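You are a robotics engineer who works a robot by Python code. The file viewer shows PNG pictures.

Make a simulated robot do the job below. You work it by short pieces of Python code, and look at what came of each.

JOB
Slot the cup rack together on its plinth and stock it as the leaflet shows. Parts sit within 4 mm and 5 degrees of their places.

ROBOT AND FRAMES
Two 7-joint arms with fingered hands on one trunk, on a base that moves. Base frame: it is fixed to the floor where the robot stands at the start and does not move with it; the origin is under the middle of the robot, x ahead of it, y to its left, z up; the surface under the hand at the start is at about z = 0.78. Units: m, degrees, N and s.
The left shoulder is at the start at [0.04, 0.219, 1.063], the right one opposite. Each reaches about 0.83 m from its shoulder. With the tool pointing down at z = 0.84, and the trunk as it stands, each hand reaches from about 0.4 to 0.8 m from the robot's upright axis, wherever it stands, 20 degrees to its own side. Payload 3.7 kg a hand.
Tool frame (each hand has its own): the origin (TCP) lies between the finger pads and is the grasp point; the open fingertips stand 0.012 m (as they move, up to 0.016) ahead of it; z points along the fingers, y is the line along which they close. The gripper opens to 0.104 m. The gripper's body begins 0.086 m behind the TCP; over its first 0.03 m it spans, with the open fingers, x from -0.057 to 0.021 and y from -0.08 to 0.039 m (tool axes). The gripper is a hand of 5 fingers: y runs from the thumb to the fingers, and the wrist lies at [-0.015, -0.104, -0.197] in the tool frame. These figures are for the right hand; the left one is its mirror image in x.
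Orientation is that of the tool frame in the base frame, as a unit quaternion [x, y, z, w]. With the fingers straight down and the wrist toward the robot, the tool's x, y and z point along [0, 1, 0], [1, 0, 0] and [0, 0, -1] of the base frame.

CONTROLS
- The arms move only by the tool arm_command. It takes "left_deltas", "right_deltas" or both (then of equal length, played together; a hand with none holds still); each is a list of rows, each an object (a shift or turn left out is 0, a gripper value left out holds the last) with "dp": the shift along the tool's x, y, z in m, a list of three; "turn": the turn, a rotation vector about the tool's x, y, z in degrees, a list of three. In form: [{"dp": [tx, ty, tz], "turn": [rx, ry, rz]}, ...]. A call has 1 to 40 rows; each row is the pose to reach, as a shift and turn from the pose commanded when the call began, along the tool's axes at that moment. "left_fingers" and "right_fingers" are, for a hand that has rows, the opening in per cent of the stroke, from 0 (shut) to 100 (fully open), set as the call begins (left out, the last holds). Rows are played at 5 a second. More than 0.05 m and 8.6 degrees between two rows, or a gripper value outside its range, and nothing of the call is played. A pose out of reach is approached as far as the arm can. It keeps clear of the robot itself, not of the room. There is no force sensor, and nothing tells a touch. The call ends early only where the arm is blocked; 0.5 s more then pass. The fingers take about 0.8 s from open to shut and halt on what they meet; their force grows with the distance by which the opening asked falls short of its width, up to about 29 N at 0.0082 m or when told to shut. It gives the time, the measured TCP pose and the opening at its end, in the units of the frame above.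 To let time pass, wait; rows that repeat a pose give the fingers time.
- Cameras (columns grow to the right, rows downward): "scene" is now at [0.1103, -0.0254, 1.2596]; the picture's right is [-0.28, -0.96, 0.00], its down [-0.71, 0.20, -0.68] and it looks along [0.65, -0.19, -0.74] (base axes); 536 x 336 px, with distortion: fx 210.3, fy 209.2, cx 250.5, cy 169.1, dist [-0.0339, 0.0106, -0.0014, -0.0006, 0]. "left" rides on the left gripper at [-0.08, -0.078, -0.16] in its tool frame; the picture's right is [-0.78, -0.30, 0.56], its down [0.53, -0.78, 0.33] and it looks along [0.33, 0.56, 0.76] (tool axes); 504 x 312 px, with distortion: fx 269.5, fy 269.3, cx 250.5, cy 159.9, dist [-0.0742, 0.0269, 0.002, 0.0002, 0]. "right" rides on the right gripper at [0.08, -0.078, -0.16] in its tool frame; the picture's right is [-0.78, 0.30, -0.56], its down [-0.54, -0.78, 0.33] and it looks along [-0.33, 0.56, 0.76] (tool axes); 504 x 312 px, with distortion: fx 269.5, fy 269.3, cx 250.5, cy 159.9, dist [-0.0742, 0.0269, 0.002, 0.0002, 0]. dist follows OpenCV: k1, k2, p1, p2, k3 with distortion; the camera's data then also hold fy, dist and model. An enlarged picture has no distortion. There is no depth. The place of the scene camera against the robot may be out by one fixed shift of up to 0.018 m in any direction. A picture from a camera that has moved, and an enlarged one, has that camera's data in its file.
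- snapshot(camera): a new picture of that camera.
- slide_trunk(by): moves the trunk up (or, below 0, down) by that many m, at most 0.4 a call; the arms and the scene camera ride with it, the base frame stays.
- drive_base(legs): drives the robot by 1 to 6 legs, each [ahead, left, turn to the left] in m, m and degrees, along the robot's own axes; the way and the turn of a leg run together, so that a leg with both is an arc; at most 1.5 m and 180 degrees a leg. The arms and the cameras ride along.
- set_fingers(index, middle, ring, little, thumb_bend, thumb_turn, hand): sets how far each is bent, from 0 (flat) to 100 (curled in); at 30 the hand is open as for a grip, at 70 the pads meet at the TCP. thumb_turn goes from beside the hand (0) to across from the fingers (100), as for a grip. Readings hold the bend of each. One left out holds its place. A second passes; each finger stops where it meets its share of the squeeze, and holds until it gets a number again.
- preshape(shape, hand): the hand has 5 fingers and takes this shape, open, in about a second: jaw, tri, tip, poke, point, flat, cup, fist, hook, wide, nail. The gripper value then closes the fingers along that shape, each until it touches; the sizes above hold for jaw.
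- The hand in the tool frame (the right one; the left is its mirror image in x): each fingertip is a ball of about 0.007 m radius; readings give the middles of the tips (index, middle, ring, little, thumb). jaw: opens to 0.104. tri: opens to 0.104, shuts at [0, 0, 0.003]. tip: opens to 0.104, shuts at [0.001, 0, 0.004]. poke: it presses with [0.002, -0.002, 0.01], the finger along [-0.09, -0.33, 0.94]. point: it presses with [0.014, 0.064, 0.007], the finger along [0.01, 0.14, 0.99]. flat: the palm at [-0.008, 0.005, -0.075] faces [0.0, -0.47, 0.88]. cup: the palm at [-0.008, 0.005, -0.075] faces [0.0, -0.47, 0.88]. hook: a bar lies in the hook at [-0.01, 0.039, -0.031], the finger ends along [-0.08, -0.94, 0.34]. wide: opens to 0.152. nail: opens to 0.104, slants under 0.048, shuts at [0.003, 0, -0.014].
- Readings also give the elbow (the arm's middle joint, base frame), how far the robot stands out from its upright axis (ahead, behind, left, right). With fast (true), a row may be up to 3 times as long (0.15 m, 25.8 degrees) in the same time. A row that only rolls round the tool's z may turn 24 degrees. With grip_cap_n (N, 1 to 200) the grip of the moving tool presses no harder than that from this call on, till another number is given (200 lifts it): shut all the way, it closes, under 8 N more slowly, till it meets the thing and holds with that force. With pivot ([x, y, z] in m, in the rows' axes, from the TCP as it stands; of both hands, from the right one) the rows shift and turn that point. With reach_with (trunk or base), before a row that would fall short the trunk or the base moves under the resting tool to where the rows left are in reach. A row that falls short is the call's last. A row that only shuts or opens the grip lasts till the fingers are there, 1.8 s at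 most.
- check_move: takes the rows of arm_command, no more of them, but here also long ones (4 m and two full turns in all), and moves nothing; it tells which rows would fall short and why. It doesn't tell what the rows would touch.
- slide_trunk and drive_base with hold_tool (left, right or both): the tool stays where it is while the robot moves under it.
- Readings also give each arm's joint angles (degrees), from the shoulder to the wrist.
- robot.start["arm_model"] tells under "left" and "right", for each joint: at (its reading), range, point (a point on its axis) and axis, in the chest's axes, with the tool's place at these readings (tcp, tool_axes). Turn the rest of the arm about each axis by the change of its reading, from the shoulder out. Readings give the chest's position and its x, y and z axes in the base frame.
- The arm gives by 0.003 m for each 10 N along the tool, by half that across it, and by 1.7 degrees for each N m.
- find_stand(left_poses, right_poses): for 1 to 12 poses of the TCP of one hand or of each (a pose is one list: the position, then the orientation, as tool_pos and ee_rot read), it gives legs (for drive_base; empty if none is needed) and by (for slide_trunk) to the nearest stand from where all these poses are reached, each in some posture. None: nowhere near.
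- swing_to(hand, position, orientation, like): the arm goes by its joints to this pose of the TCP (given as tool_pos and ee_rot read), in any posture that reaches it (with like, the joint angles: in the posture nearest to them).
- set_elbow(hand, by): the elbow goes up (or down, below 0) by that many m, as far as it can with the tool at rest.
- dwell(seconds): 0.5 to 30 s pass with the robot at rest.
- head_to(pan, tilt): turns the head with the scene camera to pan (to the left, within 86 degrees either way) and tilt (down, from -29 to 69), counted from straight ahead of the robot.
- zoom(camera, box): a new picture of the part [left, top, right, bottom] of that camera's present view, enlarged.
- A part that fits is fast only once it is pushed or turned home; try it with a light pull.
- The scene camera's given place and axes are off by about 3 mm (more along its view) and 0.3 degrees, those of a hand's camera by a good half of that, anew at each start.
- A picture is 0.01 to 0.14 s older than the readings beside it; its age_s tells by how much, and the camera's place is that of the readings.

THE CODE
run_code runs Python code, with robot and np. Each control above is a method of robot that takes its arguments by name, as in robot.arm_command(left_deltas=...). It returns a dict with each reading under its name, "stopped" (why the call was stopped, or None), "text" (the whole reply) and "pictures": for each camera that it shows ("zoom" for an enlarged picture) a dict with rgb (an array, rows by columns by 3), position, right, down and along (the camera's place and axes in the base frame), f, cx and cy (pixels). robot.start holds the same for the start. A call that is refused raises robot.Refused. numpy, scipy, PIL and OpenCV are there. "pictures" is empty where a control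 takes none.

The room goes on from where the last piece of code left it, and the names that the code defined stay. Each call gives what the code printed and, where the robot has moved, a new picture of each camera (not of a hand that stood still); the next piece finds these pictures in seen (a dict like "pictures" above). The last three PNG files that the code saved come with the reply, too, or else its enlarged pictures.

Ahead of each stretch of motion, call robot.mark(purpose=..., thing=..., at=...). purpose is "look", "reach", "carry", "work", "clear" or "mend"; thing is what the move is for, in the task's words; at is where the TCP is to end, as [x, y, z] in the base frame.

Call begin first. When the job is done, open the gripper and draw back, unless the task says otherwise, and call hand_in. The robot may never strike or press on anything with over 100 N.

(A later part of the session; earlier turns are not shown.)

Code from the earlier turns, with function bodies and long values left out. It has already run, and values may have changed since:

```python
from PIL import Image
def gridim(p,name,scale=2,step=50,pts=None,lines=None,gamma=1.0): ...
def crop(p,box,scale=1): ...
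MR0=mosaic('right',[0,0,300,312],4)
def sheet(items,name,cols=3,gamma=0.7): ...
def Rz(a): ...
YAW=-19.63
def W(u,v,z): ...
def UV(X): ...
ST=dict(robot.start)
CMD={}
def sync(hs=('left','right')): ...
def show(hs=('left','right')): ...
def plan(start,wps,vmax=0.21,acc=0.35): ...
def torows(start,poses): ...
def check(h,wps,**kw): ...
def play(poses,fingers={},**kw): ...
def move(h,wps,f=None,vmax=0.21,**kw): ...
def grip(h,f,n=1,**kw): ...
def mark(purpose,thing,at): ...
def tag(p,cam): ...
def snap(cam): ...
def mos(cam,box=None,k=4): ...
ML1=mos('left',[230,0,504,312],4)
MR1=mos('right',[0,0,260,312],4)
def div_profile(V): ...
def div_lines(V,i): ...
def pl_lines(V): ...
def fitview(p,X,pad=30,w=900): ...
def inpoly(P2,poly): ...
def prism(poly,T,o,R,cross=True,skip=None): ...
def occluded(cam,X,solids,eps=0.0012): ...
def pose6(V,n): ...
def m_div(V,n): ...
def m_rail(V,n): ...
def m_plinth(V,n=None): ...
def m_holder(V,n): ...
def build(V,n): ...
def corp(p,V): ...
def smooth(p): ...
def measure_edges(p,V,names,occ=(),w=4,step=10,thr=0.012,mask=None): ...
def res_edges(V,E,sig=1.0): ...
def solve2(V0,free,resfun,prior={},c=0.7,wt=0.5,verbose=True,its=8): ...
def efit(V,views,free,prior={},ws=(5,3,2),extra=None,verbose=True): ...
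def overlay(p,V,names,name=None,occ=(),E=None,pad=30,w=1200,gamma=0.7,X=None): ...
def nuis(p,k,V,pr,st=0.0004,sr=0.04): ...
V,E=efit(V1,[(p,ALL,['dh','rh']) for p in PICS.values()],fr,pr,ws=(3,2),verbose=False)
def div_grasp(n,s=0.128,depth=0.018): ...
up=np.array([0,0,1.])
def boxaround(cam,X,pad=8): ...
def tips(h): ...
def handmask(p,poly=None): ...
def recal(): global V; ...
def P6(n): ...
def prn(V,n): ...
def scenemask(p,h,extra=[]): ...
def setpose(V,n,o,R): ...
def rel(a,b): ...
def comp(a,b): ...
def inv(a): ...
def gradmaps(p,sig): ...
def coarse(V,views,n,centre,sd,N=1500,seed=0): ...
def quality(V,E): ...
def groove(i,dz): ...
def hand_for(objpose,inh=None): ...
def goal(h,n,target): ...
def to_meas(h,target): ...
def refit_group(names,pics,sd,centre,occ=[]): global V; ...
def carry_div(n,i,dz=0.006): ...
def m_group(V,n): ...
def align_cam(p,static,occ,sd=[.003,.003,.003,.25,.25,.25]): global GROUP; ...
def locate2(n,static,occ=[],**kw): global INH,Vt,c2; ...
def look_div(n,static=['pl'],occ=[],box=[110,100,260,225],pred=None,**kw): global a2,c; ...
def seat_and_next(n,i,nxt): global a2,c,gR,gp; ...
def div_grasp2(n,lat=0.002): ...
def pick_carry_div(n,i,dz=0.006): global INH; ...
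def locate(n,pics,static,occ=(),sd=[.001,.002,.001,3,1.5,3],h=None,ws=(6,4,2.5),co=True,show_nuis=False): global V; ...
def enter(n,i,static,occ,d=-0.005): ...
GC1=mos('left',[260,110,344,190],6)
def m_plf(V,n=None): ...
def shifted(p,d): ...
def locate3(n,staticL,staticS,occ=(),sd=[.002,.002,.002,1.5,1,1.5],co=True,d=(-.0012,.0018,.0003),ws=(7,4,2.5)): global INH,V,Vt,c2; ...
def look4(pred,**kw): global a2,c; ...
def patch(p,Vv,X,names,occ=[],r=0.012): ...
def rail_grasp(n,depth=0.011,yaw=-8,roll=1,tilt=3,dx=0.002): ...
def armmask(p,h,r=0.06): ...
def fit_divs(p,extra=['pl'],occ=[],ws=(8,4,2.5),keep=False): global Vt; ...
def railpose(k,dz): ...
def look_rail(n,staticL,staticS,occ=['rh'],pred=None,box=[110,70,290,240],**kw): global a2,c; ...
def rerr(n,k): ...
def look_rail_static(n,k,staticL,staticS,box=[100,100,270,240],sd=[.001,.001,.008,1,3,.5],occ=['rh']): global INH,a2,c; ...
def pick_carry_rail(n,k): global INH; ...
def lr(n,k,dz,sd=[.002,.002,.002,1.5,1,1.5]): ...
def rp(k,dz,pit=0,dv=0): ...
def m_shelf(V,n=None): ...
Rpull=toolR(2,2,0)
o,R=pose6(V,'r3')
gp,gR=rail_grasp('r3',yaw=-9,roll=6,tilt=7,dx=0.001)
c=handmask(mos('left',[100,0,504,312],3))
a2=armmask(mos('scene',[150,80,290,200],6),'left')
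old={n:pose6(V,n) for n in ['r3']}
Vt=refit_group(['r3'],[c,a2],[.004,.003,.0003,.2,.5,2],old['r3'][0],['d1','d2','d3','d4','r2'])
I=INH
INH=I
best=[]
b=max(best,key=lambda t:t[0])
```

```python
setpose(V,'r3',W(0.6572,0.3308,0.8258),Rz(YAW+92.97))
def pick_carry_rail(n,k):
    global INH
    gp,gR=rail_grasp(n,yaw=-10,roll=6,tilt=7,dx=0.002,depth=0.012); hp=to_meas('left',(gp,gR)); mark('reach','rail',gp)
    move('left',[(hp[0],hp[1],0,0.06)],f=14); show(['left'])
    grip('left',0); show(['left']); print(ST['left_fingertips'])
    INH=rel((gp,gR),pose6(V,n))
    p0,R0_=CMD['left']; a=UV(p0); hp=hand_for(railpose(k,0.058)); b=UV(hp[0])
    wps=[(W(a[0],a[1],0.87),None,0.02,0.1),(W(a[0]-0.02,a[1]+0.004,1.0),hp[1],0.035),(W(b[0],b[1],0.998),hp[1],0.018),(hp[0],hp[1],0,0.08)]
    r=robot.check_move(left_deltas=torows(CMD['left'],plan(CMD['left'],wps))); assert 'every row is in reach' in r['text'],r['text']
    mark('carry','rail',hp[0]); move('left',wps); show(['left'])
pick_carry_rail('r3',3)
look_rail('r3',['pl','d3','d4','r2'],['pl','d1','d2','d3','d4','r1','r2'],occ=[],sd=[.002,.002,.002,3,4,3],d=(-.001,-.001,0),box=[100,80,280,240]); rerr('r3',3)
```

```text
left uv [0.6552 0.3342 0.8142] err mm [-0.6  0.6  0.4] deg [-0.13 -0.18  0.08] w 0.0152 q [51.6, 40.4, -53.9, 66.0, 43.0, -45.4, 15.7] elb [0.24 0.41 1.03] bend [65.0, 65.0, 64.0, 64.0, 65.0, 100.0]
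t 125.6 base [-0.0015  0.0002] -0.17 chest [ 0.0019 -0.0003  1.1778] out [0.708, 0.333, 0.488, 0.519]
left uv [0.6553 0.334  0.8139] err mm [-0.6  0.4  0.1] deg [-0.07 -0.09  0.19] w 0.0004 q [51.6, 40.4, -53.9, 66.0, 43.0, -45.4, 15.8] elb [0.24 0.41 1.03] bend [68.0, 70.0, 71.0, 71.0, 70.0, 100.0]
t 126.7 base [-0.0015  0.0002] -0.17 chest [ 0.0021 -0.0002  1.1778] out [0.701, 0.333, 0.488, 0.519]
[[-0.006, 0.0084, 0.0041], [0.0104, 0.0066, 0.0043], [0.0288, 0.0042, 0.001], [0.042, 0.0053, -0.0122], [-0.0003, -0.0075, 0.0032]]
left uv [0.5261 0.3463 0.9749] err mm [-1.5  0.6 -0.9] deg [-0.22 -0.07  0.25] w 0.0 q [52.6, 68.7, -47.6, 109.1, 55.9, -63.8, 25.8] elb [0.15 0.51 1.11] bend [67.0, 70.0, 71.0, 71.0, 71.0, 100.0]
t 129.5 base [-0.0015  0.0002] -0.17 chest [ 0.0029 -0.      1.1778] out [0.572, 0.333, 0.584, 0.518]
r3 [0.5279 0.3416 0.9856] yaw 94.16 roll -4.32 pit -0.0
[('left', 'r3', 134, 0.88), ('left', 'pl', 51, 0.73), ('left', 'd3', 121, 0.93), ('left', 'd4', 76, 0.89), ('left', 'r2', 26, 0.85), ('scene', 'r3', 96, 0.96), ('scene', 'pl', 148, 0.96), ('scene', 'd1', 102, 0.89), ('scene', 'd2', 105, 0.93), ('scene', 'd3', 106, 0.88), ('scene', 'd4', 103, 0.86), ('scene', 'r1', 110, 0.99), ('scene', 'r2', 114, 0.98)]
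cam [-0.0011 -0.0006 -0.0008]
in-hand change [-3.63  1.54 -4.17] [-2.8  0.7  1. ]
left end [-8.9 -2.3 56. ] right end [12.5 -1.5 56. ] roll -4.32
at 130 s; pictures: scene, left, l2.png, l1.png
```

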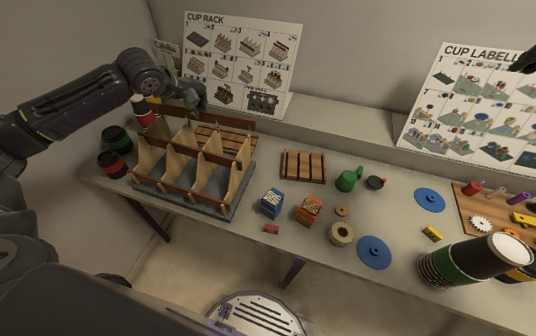

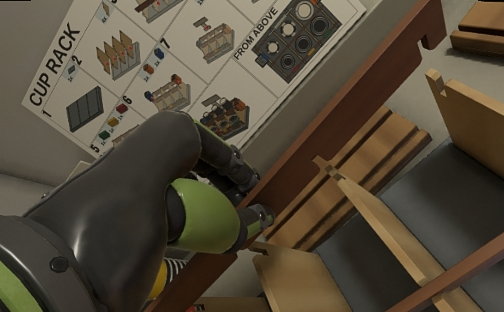

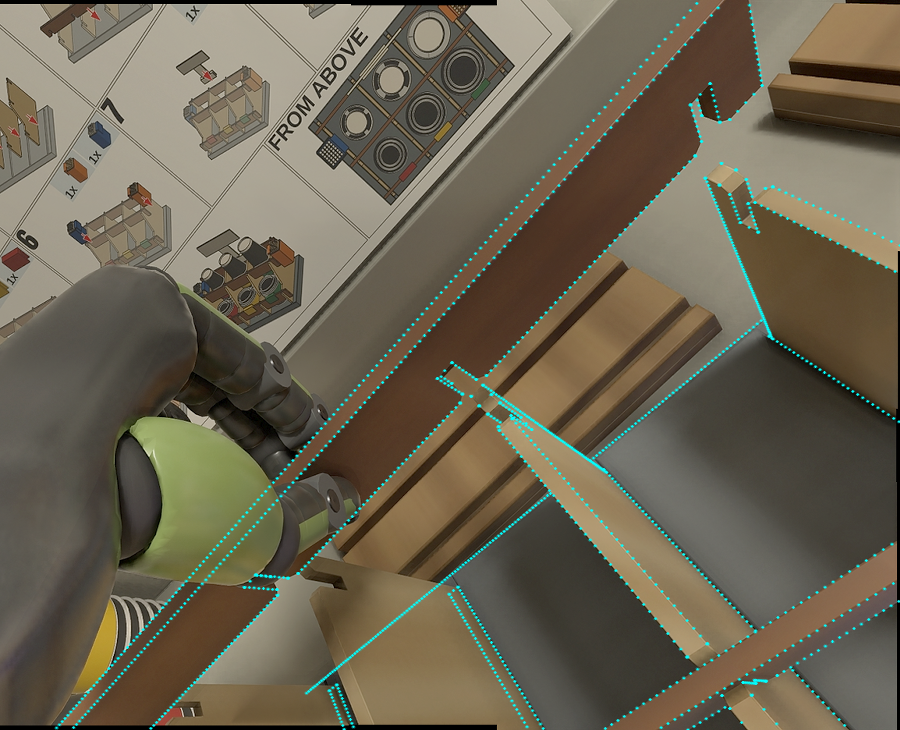

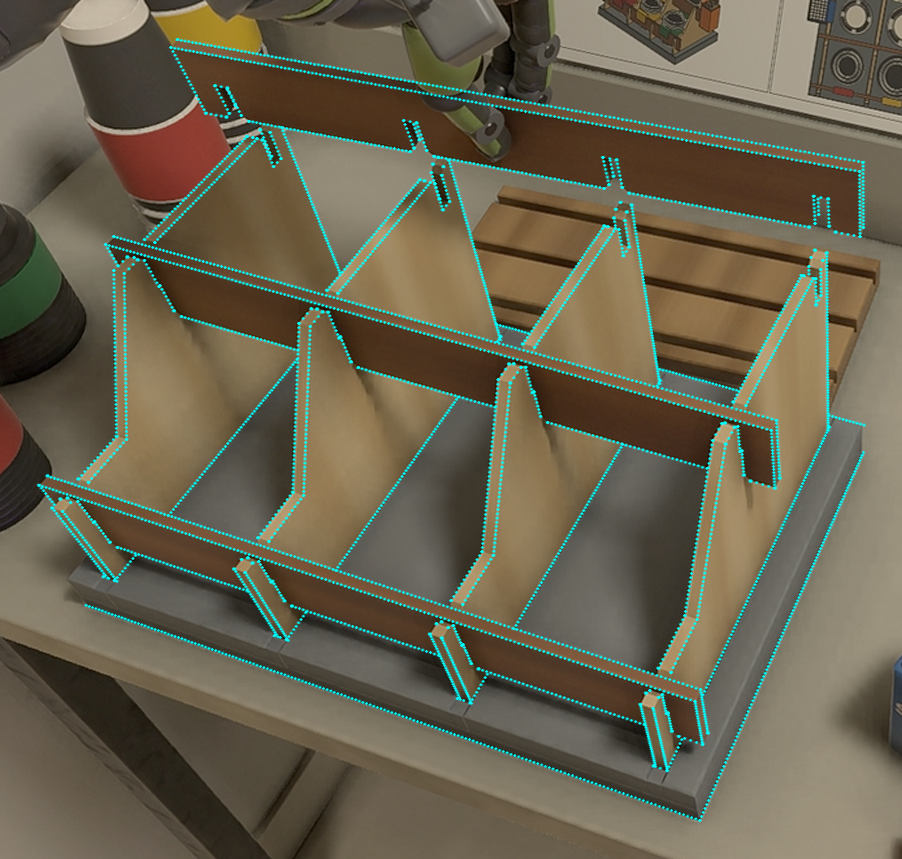

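```python
def lr3(dz,sd=[.002,.002,.002,1.5,1,1.5]):
    look_rail('r3',['pl','d3','d4','r2'],['pl','d1','d2','d3','d4','r1','r2'],occ=[],sd=sd,d=(-.001,-.001,0),box=[100,80,280,240],pred=railpose(3,dz)); rerr('r3',3)
hp=goal('left','r3',railpose(3,0.043))
move('left',[(hp[0],hp[1],0,0.025)]); show(['left'])
lr3(0.043)
```

```text
left uv [0.5275 0.3496 0.9615] err mm [-0.9  1.6 -1.5] deg [-0.05 -0.06  0.38] w 0.0 q [53.8, 67.0, -48.3, 104.3, 61.8, -64.8, 17.4] elb [0.16 0.51 1.11] bend [68.0, 70.0, 71.0, 71.0, 70.0, 100.0]
t 131.5 base [-0.0015  0.0002] -0.17 chest [ 0.0028 -0.0001  1.1778] out [0.576, 0.333, 0.58, 0.518]
r3 [0.5294 0.3445 0.9734] yaw 88.37 roll -0.64 pit -0.07
[('left', 'r3', 129, 0.89), ('left', 'pl', 61, 0.74), ('left', 'd3', 134, 0.96), ('left', 'd4', 63, 0.95), ('left', 'r2', 35, 0.86), ('scene', 'r3', 94, 0.89), ('scene', 'pl', 148, 0.97), ('scene', 'd1', 101, 0.91), ('scene', 'd2', 98, 0.91), ('scene', 'd3', 100, 0.94), ('scene', 'd4', 95, 0.87), ('scene', 'r1', 109, 0.99), ('scene', 'r2', 116, 0.97)]
cam [-0.0005 -0.0007 -0.0007]
in-hand change [-0.82  0.    1.74] [-0.2 -0.3 -1.4]
left end [ 5.1  0.8 43.8] right end [-3.8  0.9 43.5] roll -0.64
at 132 s; pictures: scene, left, l2.png, l1.png
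```

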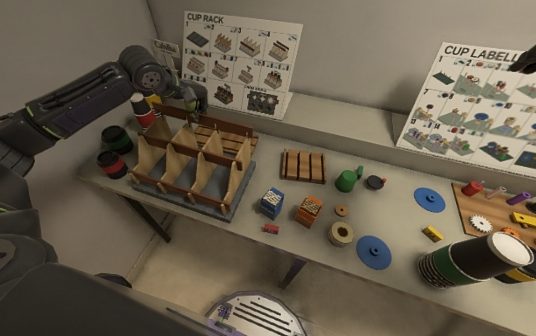

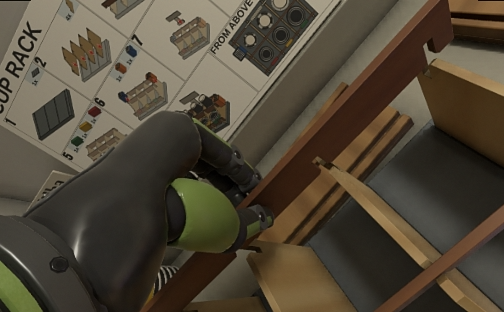

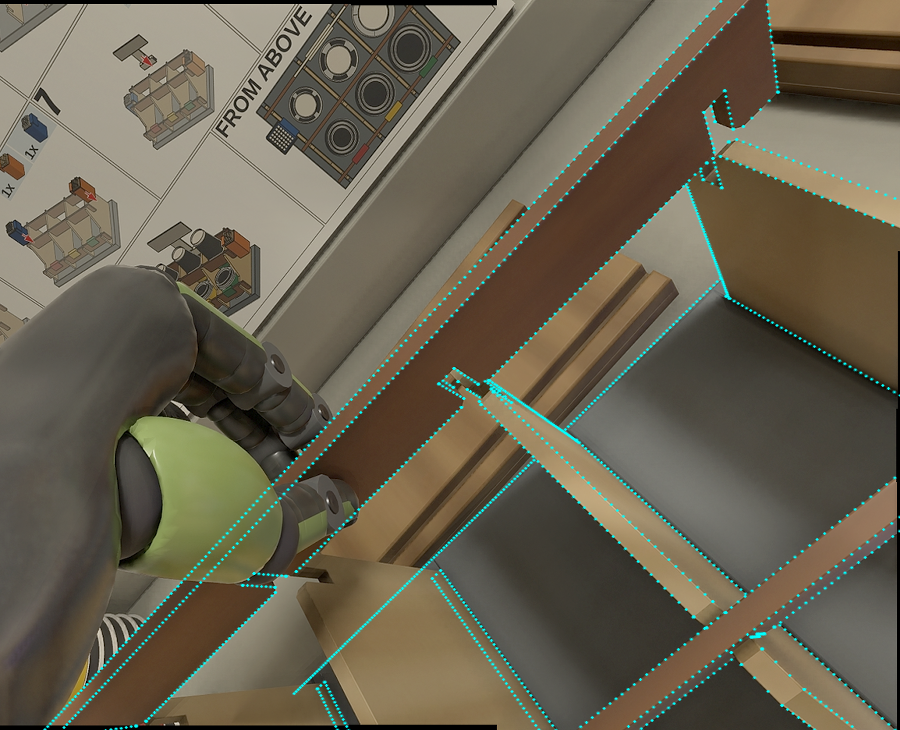

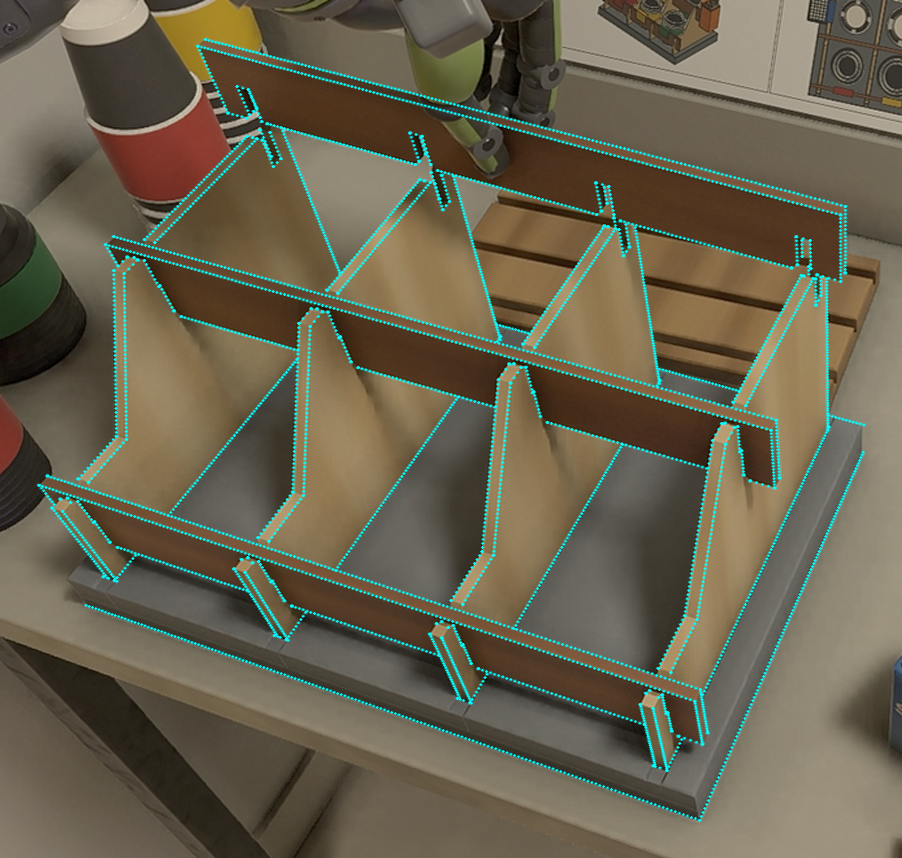

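```python
def ends(n,k):
    o,R=rel((railpose(k,0)[0],Rz(V['pyaw'])),pose6(V,n)); return (o+R@[.15,0,-.04])*1000-[0,150,-40],(o+R@[-.15,0,-.04])*1000-[0,-150,-40]
hp=goal('left','r3',rp(3,0.042,0,-0.0002))
move('left',[(hp[0],hp[1],0,0.02)]); show(['left'])
lr3(0.042,sd=[.001,.001,.001,1,1,1.5]); eL,eR=ends('r3',3)
if max(abs(eL[0]),abs(eR[0]))<1.6 and abs(eL[1])<1.6:
    h1=goal('left','r3',rp(3,0.039,0,-0.0002)); hp=goal('left','r3',rp(3,0.027,0,-0.0002))
    mark('work','rail',hp[0]); move('left',[(h1[0],h1[1],0.001,0.015),(hp[0],hp[1],0,0.02)]); show(['left'])
    lr3(0.028,sd=[.001,.001,.002,1.5,1,1])
```

```text
left uv [0.5275 0.3478 0.9596] err mm [-0.5  0.9 -1.8] deg [-0.29 -0.21 -0.02] w 0.0 q [53.8, 66.5, -48.4, 104.3, 61.0, -65.7, 19.2] elb [0.16 0.51 1.11] bend [68.0, 70.0, 71.0, 71.0, 70.0, 100.0]
t 132.5 base [-0.0015  0.0002] -0.17 chest [ 0.0028 -0.0001  1.1779] out [0.576, 0.333, 0.579, 0.518]
r3 [0.5291 0.3436 0.9718] yaw 89.02 roll -0.26 pit 0.33
[('left', 'r3', 133, 0.88), ('left', 'pl', 60, 0.93), ('left', 'd3', 126, 0.94), ('left', 'd4', 63, 0.94), ('left', 'r2', 36, 0.86), ('scene', 'r3', 95, 0.87), ('scene', 'pl', 148, 0.96), ('scene', 'd1', 101, 0.88), ('scene', 'd2', 96, 0.91), ('scene', 'd3', 99, 0.89), ('scene', 'd4', 96, 0.88), ('scene', 'r1', 109, 0.99), ('scene', 'r2', 116, 0.98)]
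cam [-0.001  -0.0015 -0.0008]
in-hand change [-0.19 -0.08  0.63] [ 0.7 -0.7 -0.3]
left end [ 2.8 -0.4 41.2] right end [-2.7 -0.3 43. ] roll -0.26
at 133 s; pictures: scene, l2.png, l1.png
```

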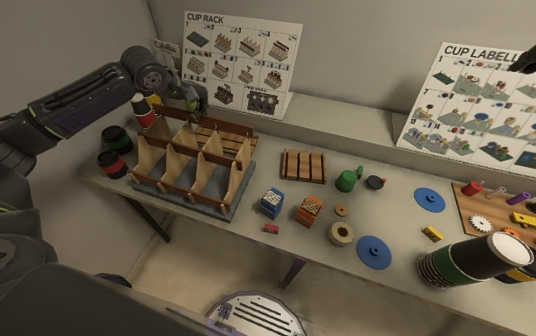

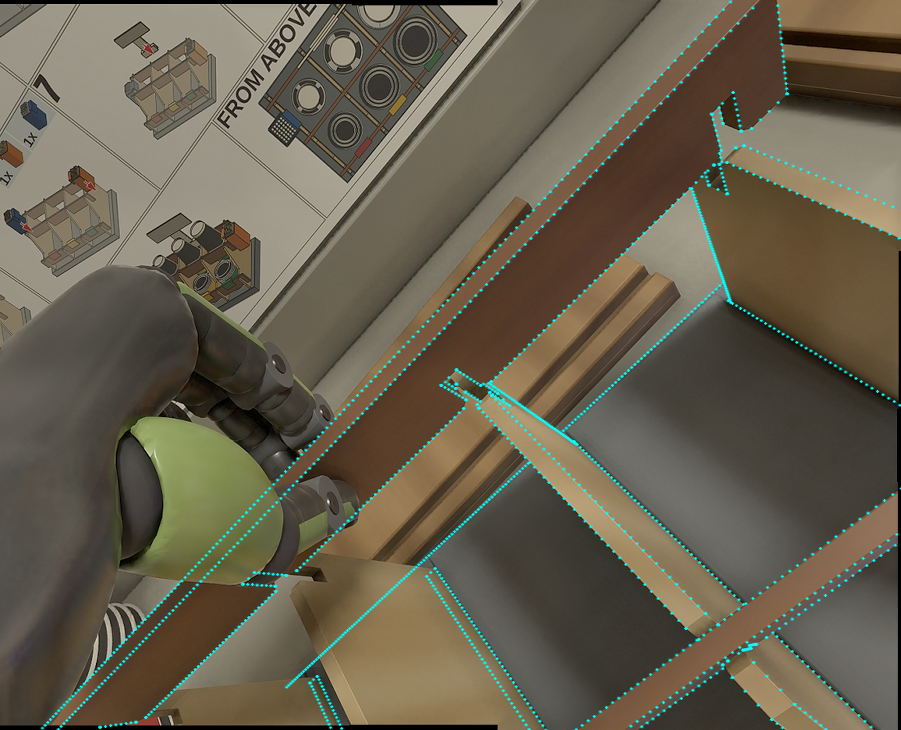

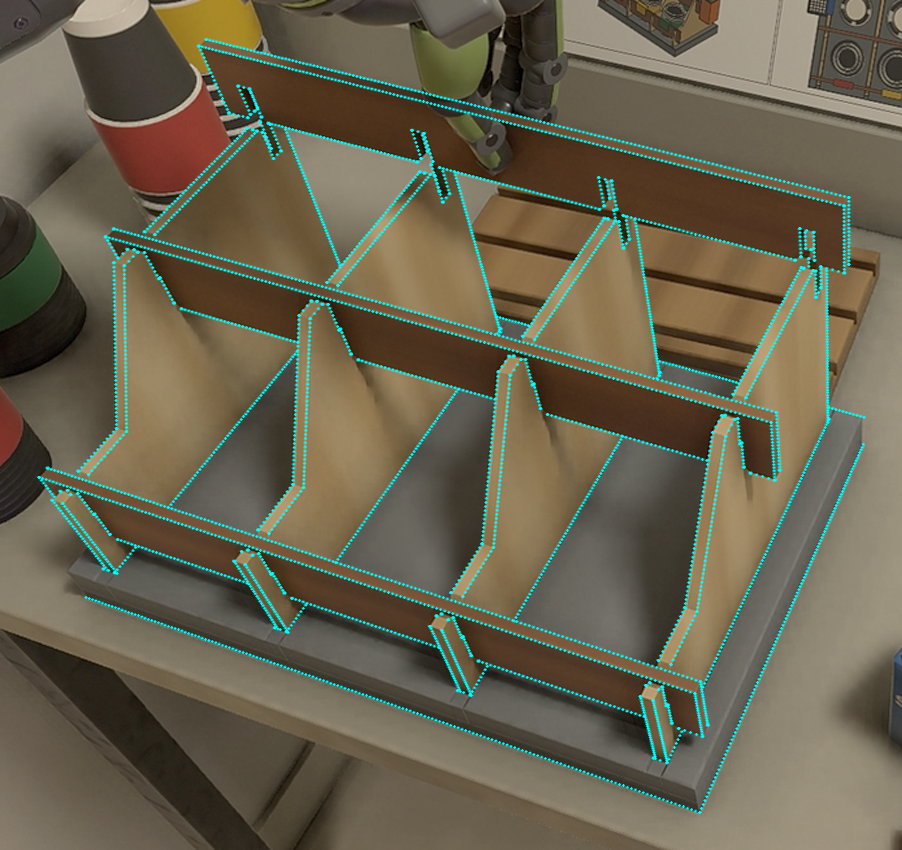

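```python
def rpy(k,dz,yaw): o,R=rp(k,dz,0,-0.0002); return o,Rz(yaw)@R
h1=goal('left','r3',rpy(3,0.0405,0.5)); hp=goal('left','r3',rpy(3,0.028,0.6))
mark('work','rail',hp[0]); move('left',[(h1[0],h1[1],0.001,0.02),(hp[0],hp[1],0,0.02)]); show(['left'])
lr3(0.029,sd=[.001,.001,.002,2,1,1])
```

```text
left uv [0.5278 0.3482 0.9455] err mm [-0.1  1.4 -1.8] deg [-0.27 -0.1  -0.3 ] w 0.0 q [52.5, 65.9, -49.1, 104.2, 58.5, -65.2, 21.5] elb [0.16 0.5  1.1 ] bend [68.0, 70.0, 71.0, 71.0, 70.0, 100.0]
t 134.0 base [-0.0015  0.0002] -0.17 chest [ 0.0028 -0.0001  1.1778] out [0.576, 0.333, 0.577, 0.518]
r3 [0.5293 0.3433 0.9574] yaw 90.25 roll 0.06 pit 0.03
[('left', 'r3', 124, 0.91), ('left', 'pl', 56, 0.75), ('left', 'd3', 118, 0.92), ('left', 'd4', 61, 0.89), ('left', 'r2', 35, 0.91), ('scene', 'r3', 82, 0.91), ('scene', 'pl', 148, 0.97), ('scene', 'd1', 98, 0.9), ('scene', 'd2', 85, 0.89), ('scene', 'd3', 95, 0.91), ('scene', 'd4', 97, 0.87), ('scene', 'r1', 110, 1.0), ('scene', 'r2', 112, 1.0)]
cam [-0.0012 -0.0009  0.0002]
in-hand change [-0.08 -0.04  0.12] [-0.8 -0.1  0.2]
left end [-0.4 -0.5 27.6] right end [ 0.5 -0.5 27.7] roll 0.06
at 134 s; pictures: scene, left, l2.png, l1.png
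```

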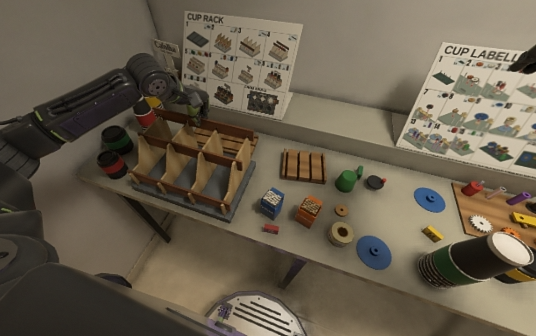

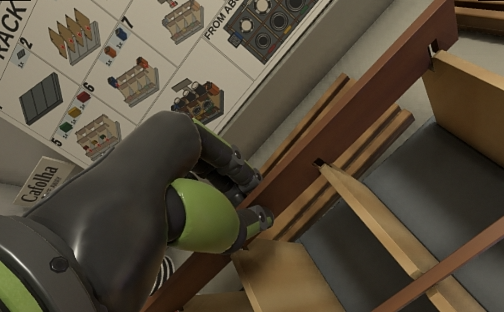

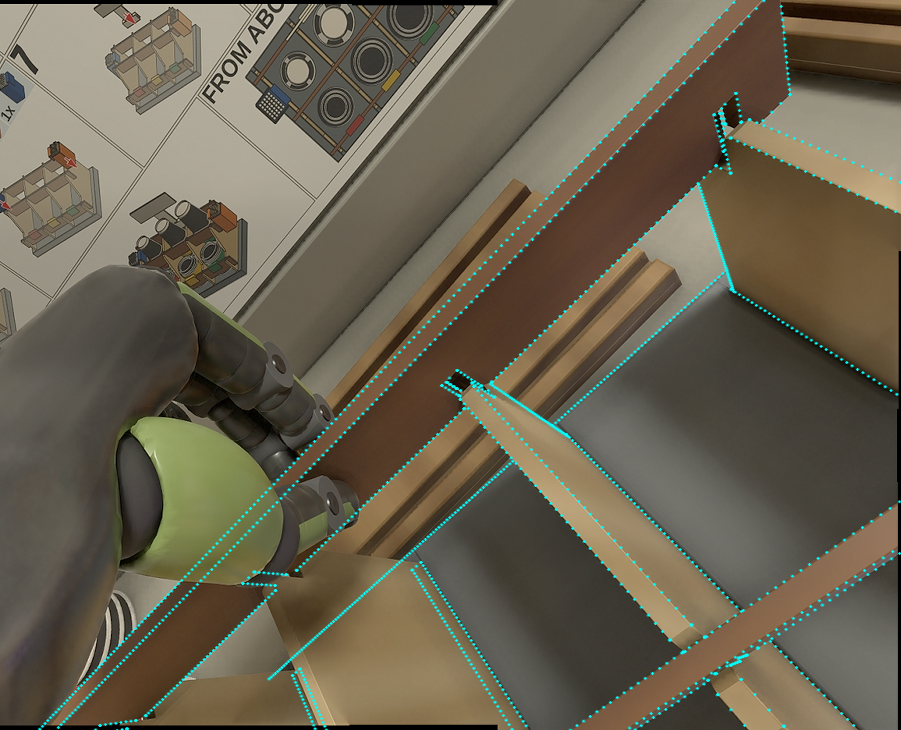

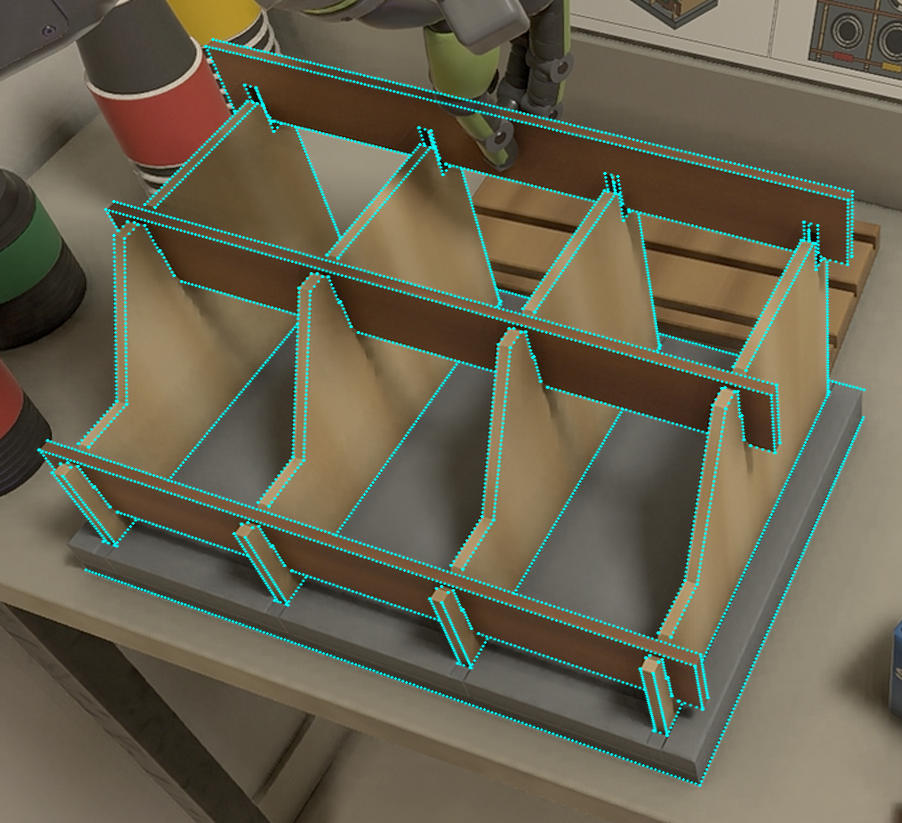

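```python
hp=goal('left','r3',rp(3,0.014)); mark('work','rail',hp[0]); move('left',[(hp[0],hp[1],0,0.025)]); show(['left'])
lr3(0.015,sd=[.001,.001,.003,2,1,.5])
if abs(V['r3pit'])<1.0:
    hp=goal('left','r3',rp(3,0.001)); mark('work','rail',hp[0]); move('left',[(hp[0],hp[1],0,0.025)]); show(['left'])
    lr3(0.002,sd=[.001,.001,.003,2,1,.5])
Image.new('RGB',(8,8)).save('l2.png')
```

```text
left uv [0.5281 0.3472 0.9338] err mm [ 0.2 -0.1  0.1] deg [-0.46 -0.23  0.13] w 0.0 q [51.0, 65.8, -49.5, 104.0, 57.3, -63.5, 22.0] elb [0.16 0.5  1.1 ] bend [68.0, 70.0, 71.0, 71.0, 70.0, 100.0]
t 135.3 base [-0.0015  0.0002] -0.17 chest [ 0.0027 -0.0002  1.1779] out [0.576, 0.333, 0.577, 0.518]
r3 [0.5291 0.3443 0.9454] yaw 89.7 roll 0.3 pit 1.94
[('left', 'r3', 118, 0.96), ('left', 'pl', 55, 0.76), ('left', 'd3', 108, 0.97), ('left', 'd4', 53, 0.98), ('left', 'r2', 31, 0.94), ('scene', 'r3', 67, 0.97), ('scene', 'pl', 148, 0.85), ('scene', 'd1', 92, 0.96), ('scene', 'd2', 84, 0.88), ('scene', 'd3', 92, 0.96), ('scene', 'd4', 92, 0.85), ('scene', 'r1', 112, 1.0), ('scene', 'r2', 114, 0.94)]
cam [-0.0016 -0.     -0.0001]
in-hand change [-0.01 -1.82  0.76] [ 1.9 -0.8  0.4]
left end [ 0.7 -0.9 10.6] right end [-1.2 -0.7 20.8] roll 0.3
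at 135 s; pictures: scene, left, l1.png, l2.png
```

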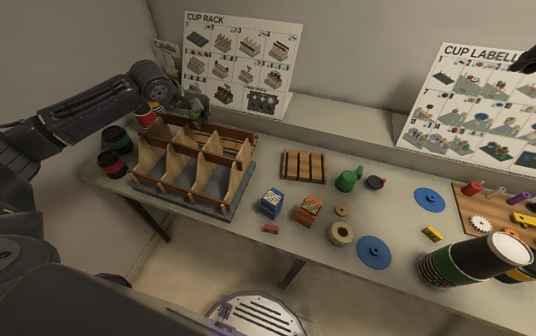

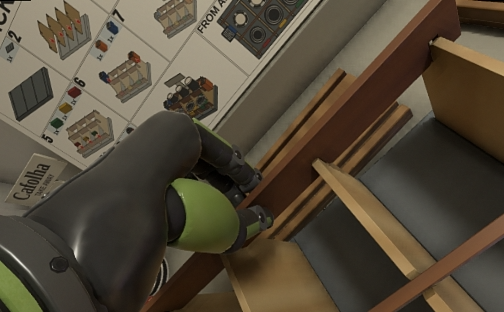

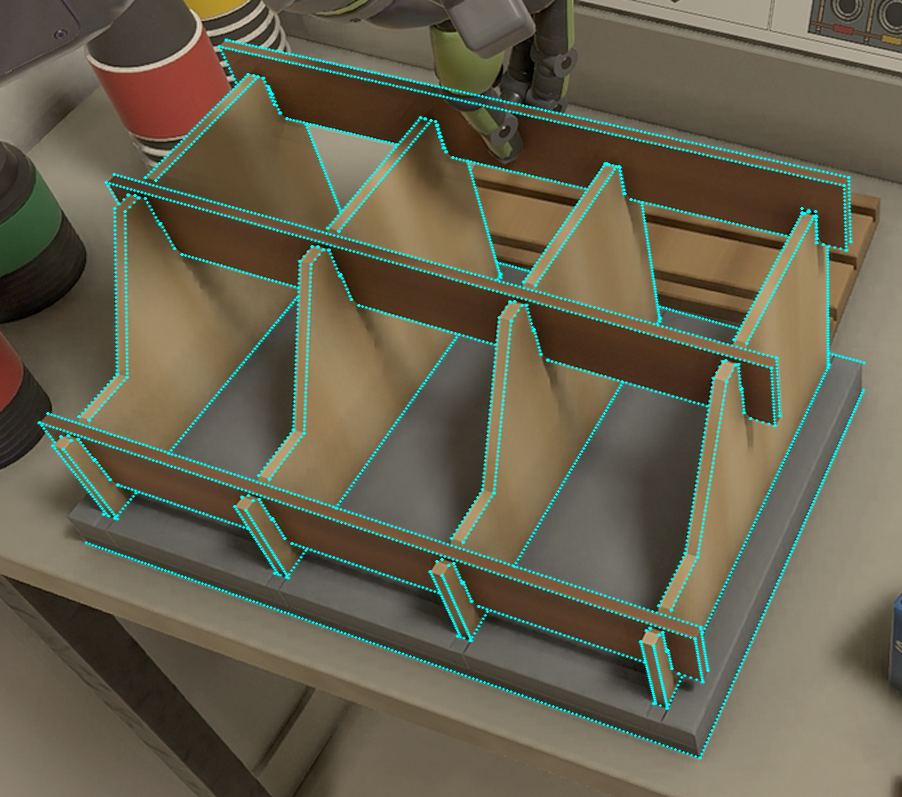

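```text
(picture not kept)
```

```python
o,R=rp(3,0.0155,-0.5,0.0002); hp=goal('left','r3',(o+W(0.0003,0,0),Rz(0.7)@R))
mark('mend','rail',hp[0]); move('left',[(hp[0],hp[1],0,0.015)]); show(['left'])
lr3(0.015,sd=[.001,.001,.003,2,1,.5]); Image.new('RGB',(8,8)).save('l2.png')
```

```text
left uv [0.5296 0.3478 0.9323] err mm [ 1.4  0.4 -1.3] deg [-0.3  -0.13 -0.01] w 0.0 q [51.3, 65.0, -50.2, 105.1, 53.5, -65.7, 24.2] elb [0.16 0.5  1.1 ] bend [68.0, 70.0, 71.0, 71.0, 70.0, 100.0]
t 136.6 base [-0.0015  0.0002] -0.17 chest [ 0.0026 -0.0001  1.1778] out [0.575, 0.333, 0.576, 0.518]
r3 [0.5277 0.3439 0.9449] yaw 90.22 roll -0.24 pit -1.46
[('left', 'r3', 104, 0.92), ('left', 'pl', 48, 0.65), ('left', 'd3', 94, 0.88), ('left', 'd4', 56, 0.91), ('left', 'r2', 19, 0.63), ('scene', 'r3', 61, 0.92), ('scene', 'pl', 148, 0.97), ('scene', 'd1', 91, 0.92), ('scene', 'd2', 85, 0.91), ('scene', 'd3', 88, 0.88), ('scene', 'd4', 91, 0.86), ('scene', 'r1', 110, 0.99), ('scene', 'r2', 105, 0.91)]
cam [-0.0002 -0.0025  0.    ]
in-hand change [-0.25  0.86  0.4 ] [-0.9 -2.8 -1.3]
left end [-1.7  1.1 19. ] right end [-0.9  1.2 11.4] roll -0.24
at 137 s; pictures: scene, l1.png, l2.png
```

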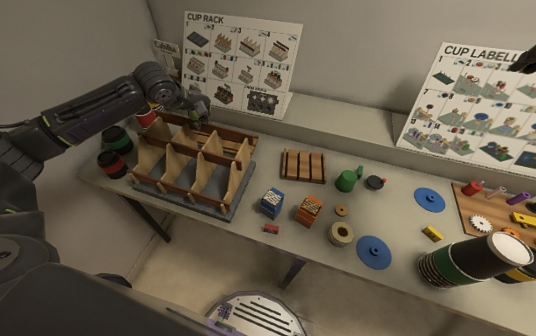

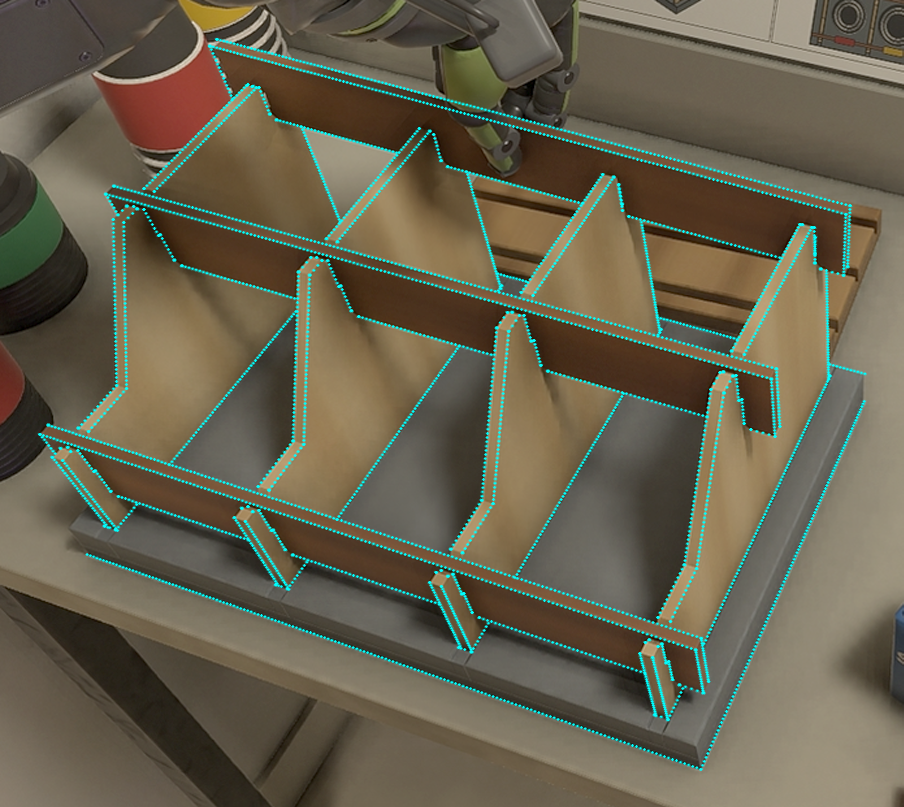

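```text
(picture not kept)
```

```python
o,R=rp(3,0.011,-0.25,0.0); hp=goal('left','r3',(o+W(-0.0002,0,0),Rz(-0.1)@R))
mark('mend','rail',hp[0]); move('left',[(hp[0],hp[1],0,0.012)]); show(['left'])
lr3(0.012,sd=[.001,.001,.003,2,1,.5]); Image.new('RGB',(8,8)).save('l2.png')
```

```text
left uv [0.5287 0.3472 0.9289] err mm [-0.8  0.2 -0.5] deg [-0.01 -0.04  0.35] w 0.0 q [50.9, 64.7, -50.2, 104.2, 54.1, -64.9, 23.9] elb [0.16 0.5  1.09] bend [69.0, 70.0, 71.0, 71.0, 70.0, 100.0]
t 137.9 base [-0.0015  0.0002] -0.17 chest [0.0025 0.0006 1.178 ] out [0.576, 0.333, 0.575, 0.518]
r3 [0.5293 0.3434 0.9403] yaw 90.12 roll -0.09 pit -0.77
[('left', 'r3', 108, 0.87), ('left', 'pl', 51, 0.78), ('left', 'd3', 105, 0.95), ('left', 'd4', 58, 0.88), ('left', 'r2', 30, 0.83), ('scene', 'r3', 61, 0.9), ('scene', 'pl', 148, 0.93), ('scene', 'd1', 93, 0.96), ('scene', 'd2', 83, 0.9), ('scene', 'd3', 90, 0.96), ('scene', 'd4', 92, 0.86), ('scene', 'r1', 111, 0.98), ('scene', 'r2', 109, 0.99)]
cam [-0.0006 -0.0006 -0.0013]
in-hand change [-0.16  0.26  0.18] [0.3 2.3 1.3]
left end [ 0.   0.2 12.6] right end [0.3 0.3 8.6] roll -0.09
at 138 s; pictures: scene, left, l1.png, l2.png
```

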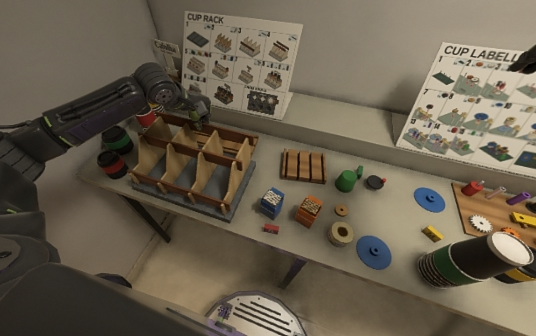

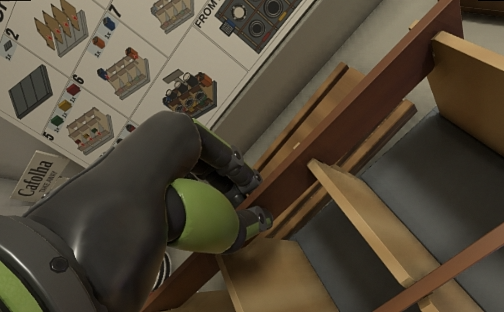

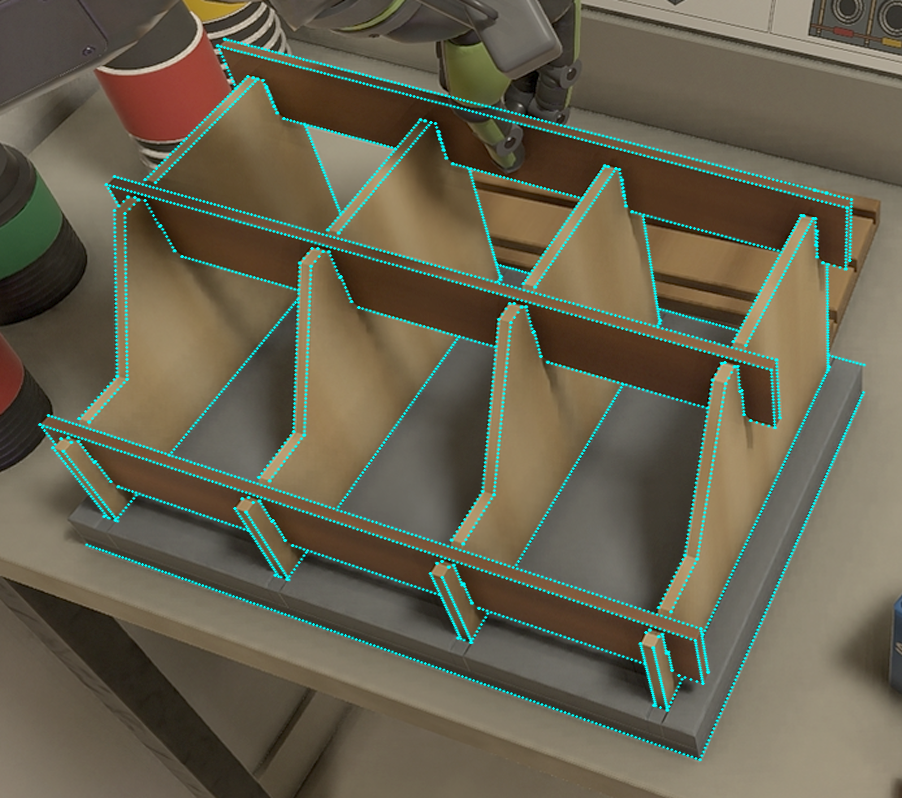

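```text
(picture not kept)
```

```python
hp=goal('left','r3',rp(3,0.0005,-0.1)); mark('work','rail',hp[0]); move('left',[(hp[0],hp[1],0,0.02)]); show(['left'])
mark('clear','rail',hp[0]); grip('left',20)
lr3(0.001,sd=[.001,.001,.003,1,1,.5]); Image.new('RGB',(8,8)).save('l2.png')
```

```text
left uv [0.5299 0.3483 0.9186] err mm [ 0.6  1.1 -0.6] deg [-0.29 -0.35  0.22] w 0.0 q [49.4, 65.0, -50.2, 103.5, 54.4, -62.4, 23.6] elb [0.16 0.5  1.09] bend [69.0, 70.0, 71.0, 71.0, 70.0, 100.0]
t 138.8 base [-0.0015  0.0002] -0.17 chest [0.0025 0.0006 1.1781] out [0.576, 0.333, 0.575, 0.518]
r3 [0.5294 0.3439 0.9298] yaw 89.96 roll -0.1 pit 0.09
[('left', 'r3', 101, 0.94), ('left', 'pl', 50, 0.76), ('left', 'd3', 114, 0.95), ('left', 'd4', 67, 0.91), ('left', 'r2', 27, 0.74), ('scene', 'r3', 56, 0.96), ('scene', 'pl', 148, 0.7), ('scene', 'd1', 78, 0.95), ('scene', 'd2', 81, 0.91), ('scene', 'd3', 95, 0.94), ('scene', 'd4', 93, 0.86), ('scene', 'r1', 111, 1.0), ('scene', 'r2', 108, 1.0)]
cam [-0.001  -0.0014 -0.0006]
in-hand change [ 0.24  0.05 -0.16] [-0.8 -0.9 -0.3]
left end [ 0.6  0.1 -0.2] right end [0.  0.1 0.3] roll -0.1
at 140 s; pictures: scene, left, l1.png, l2.png
```

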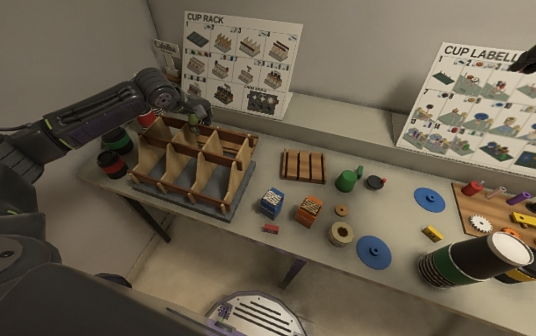

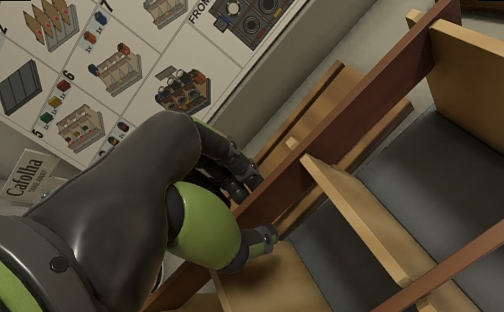

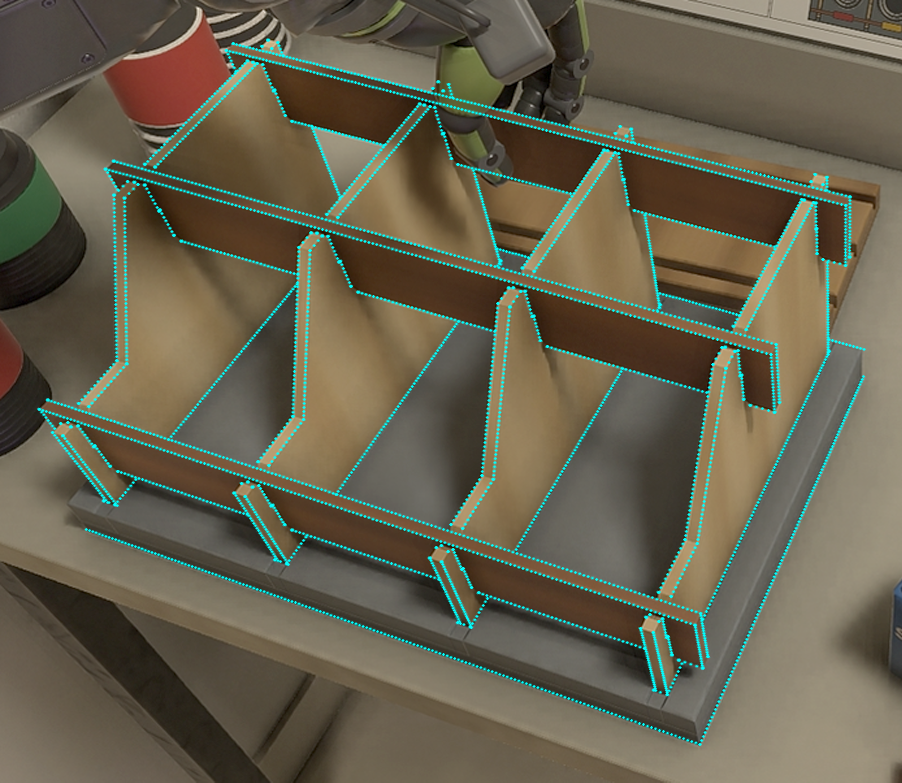

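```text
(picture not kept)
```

```python
setpose(V,'r3',*railpose(3,0))
q=crop(ML1,[180,330,480,600],4); gridim(q,'l0.png',1,gamma=0.8)
Sx=mos('scene',[250,150,470,260],6)
sheet([fitview(GC1,np.array([W(.6,-.15,.78),W(.66,-.18,.81),W(.6,-.18,.78),W(.66,-.15,.81)]),30,520),fitview(Sx,np.array([W(.32,.08,.78),W(.35,.03,.81)]),30,520),fitview(Sx,np.array([W(.45,-.34,.78),W(.49,-.39,.81)]),30,520),
 fitview(MR1,np.array([W(.6,-.15,.78),W(.66,-.18,.81)]),30,520),fitview(MR1,np.array([W(.45,-.34,.78),W(.49,-.39,.81),W(.49,-.34,.78),W(.45,-.39,.81)]),30,520),fitview(MR0,np.array([W(.6,-.15,.78),W(.66,-.18,.81)]),30,520)],'l1.png')
```

```text
at 140 s; pictures: l0.png, l1.png
```

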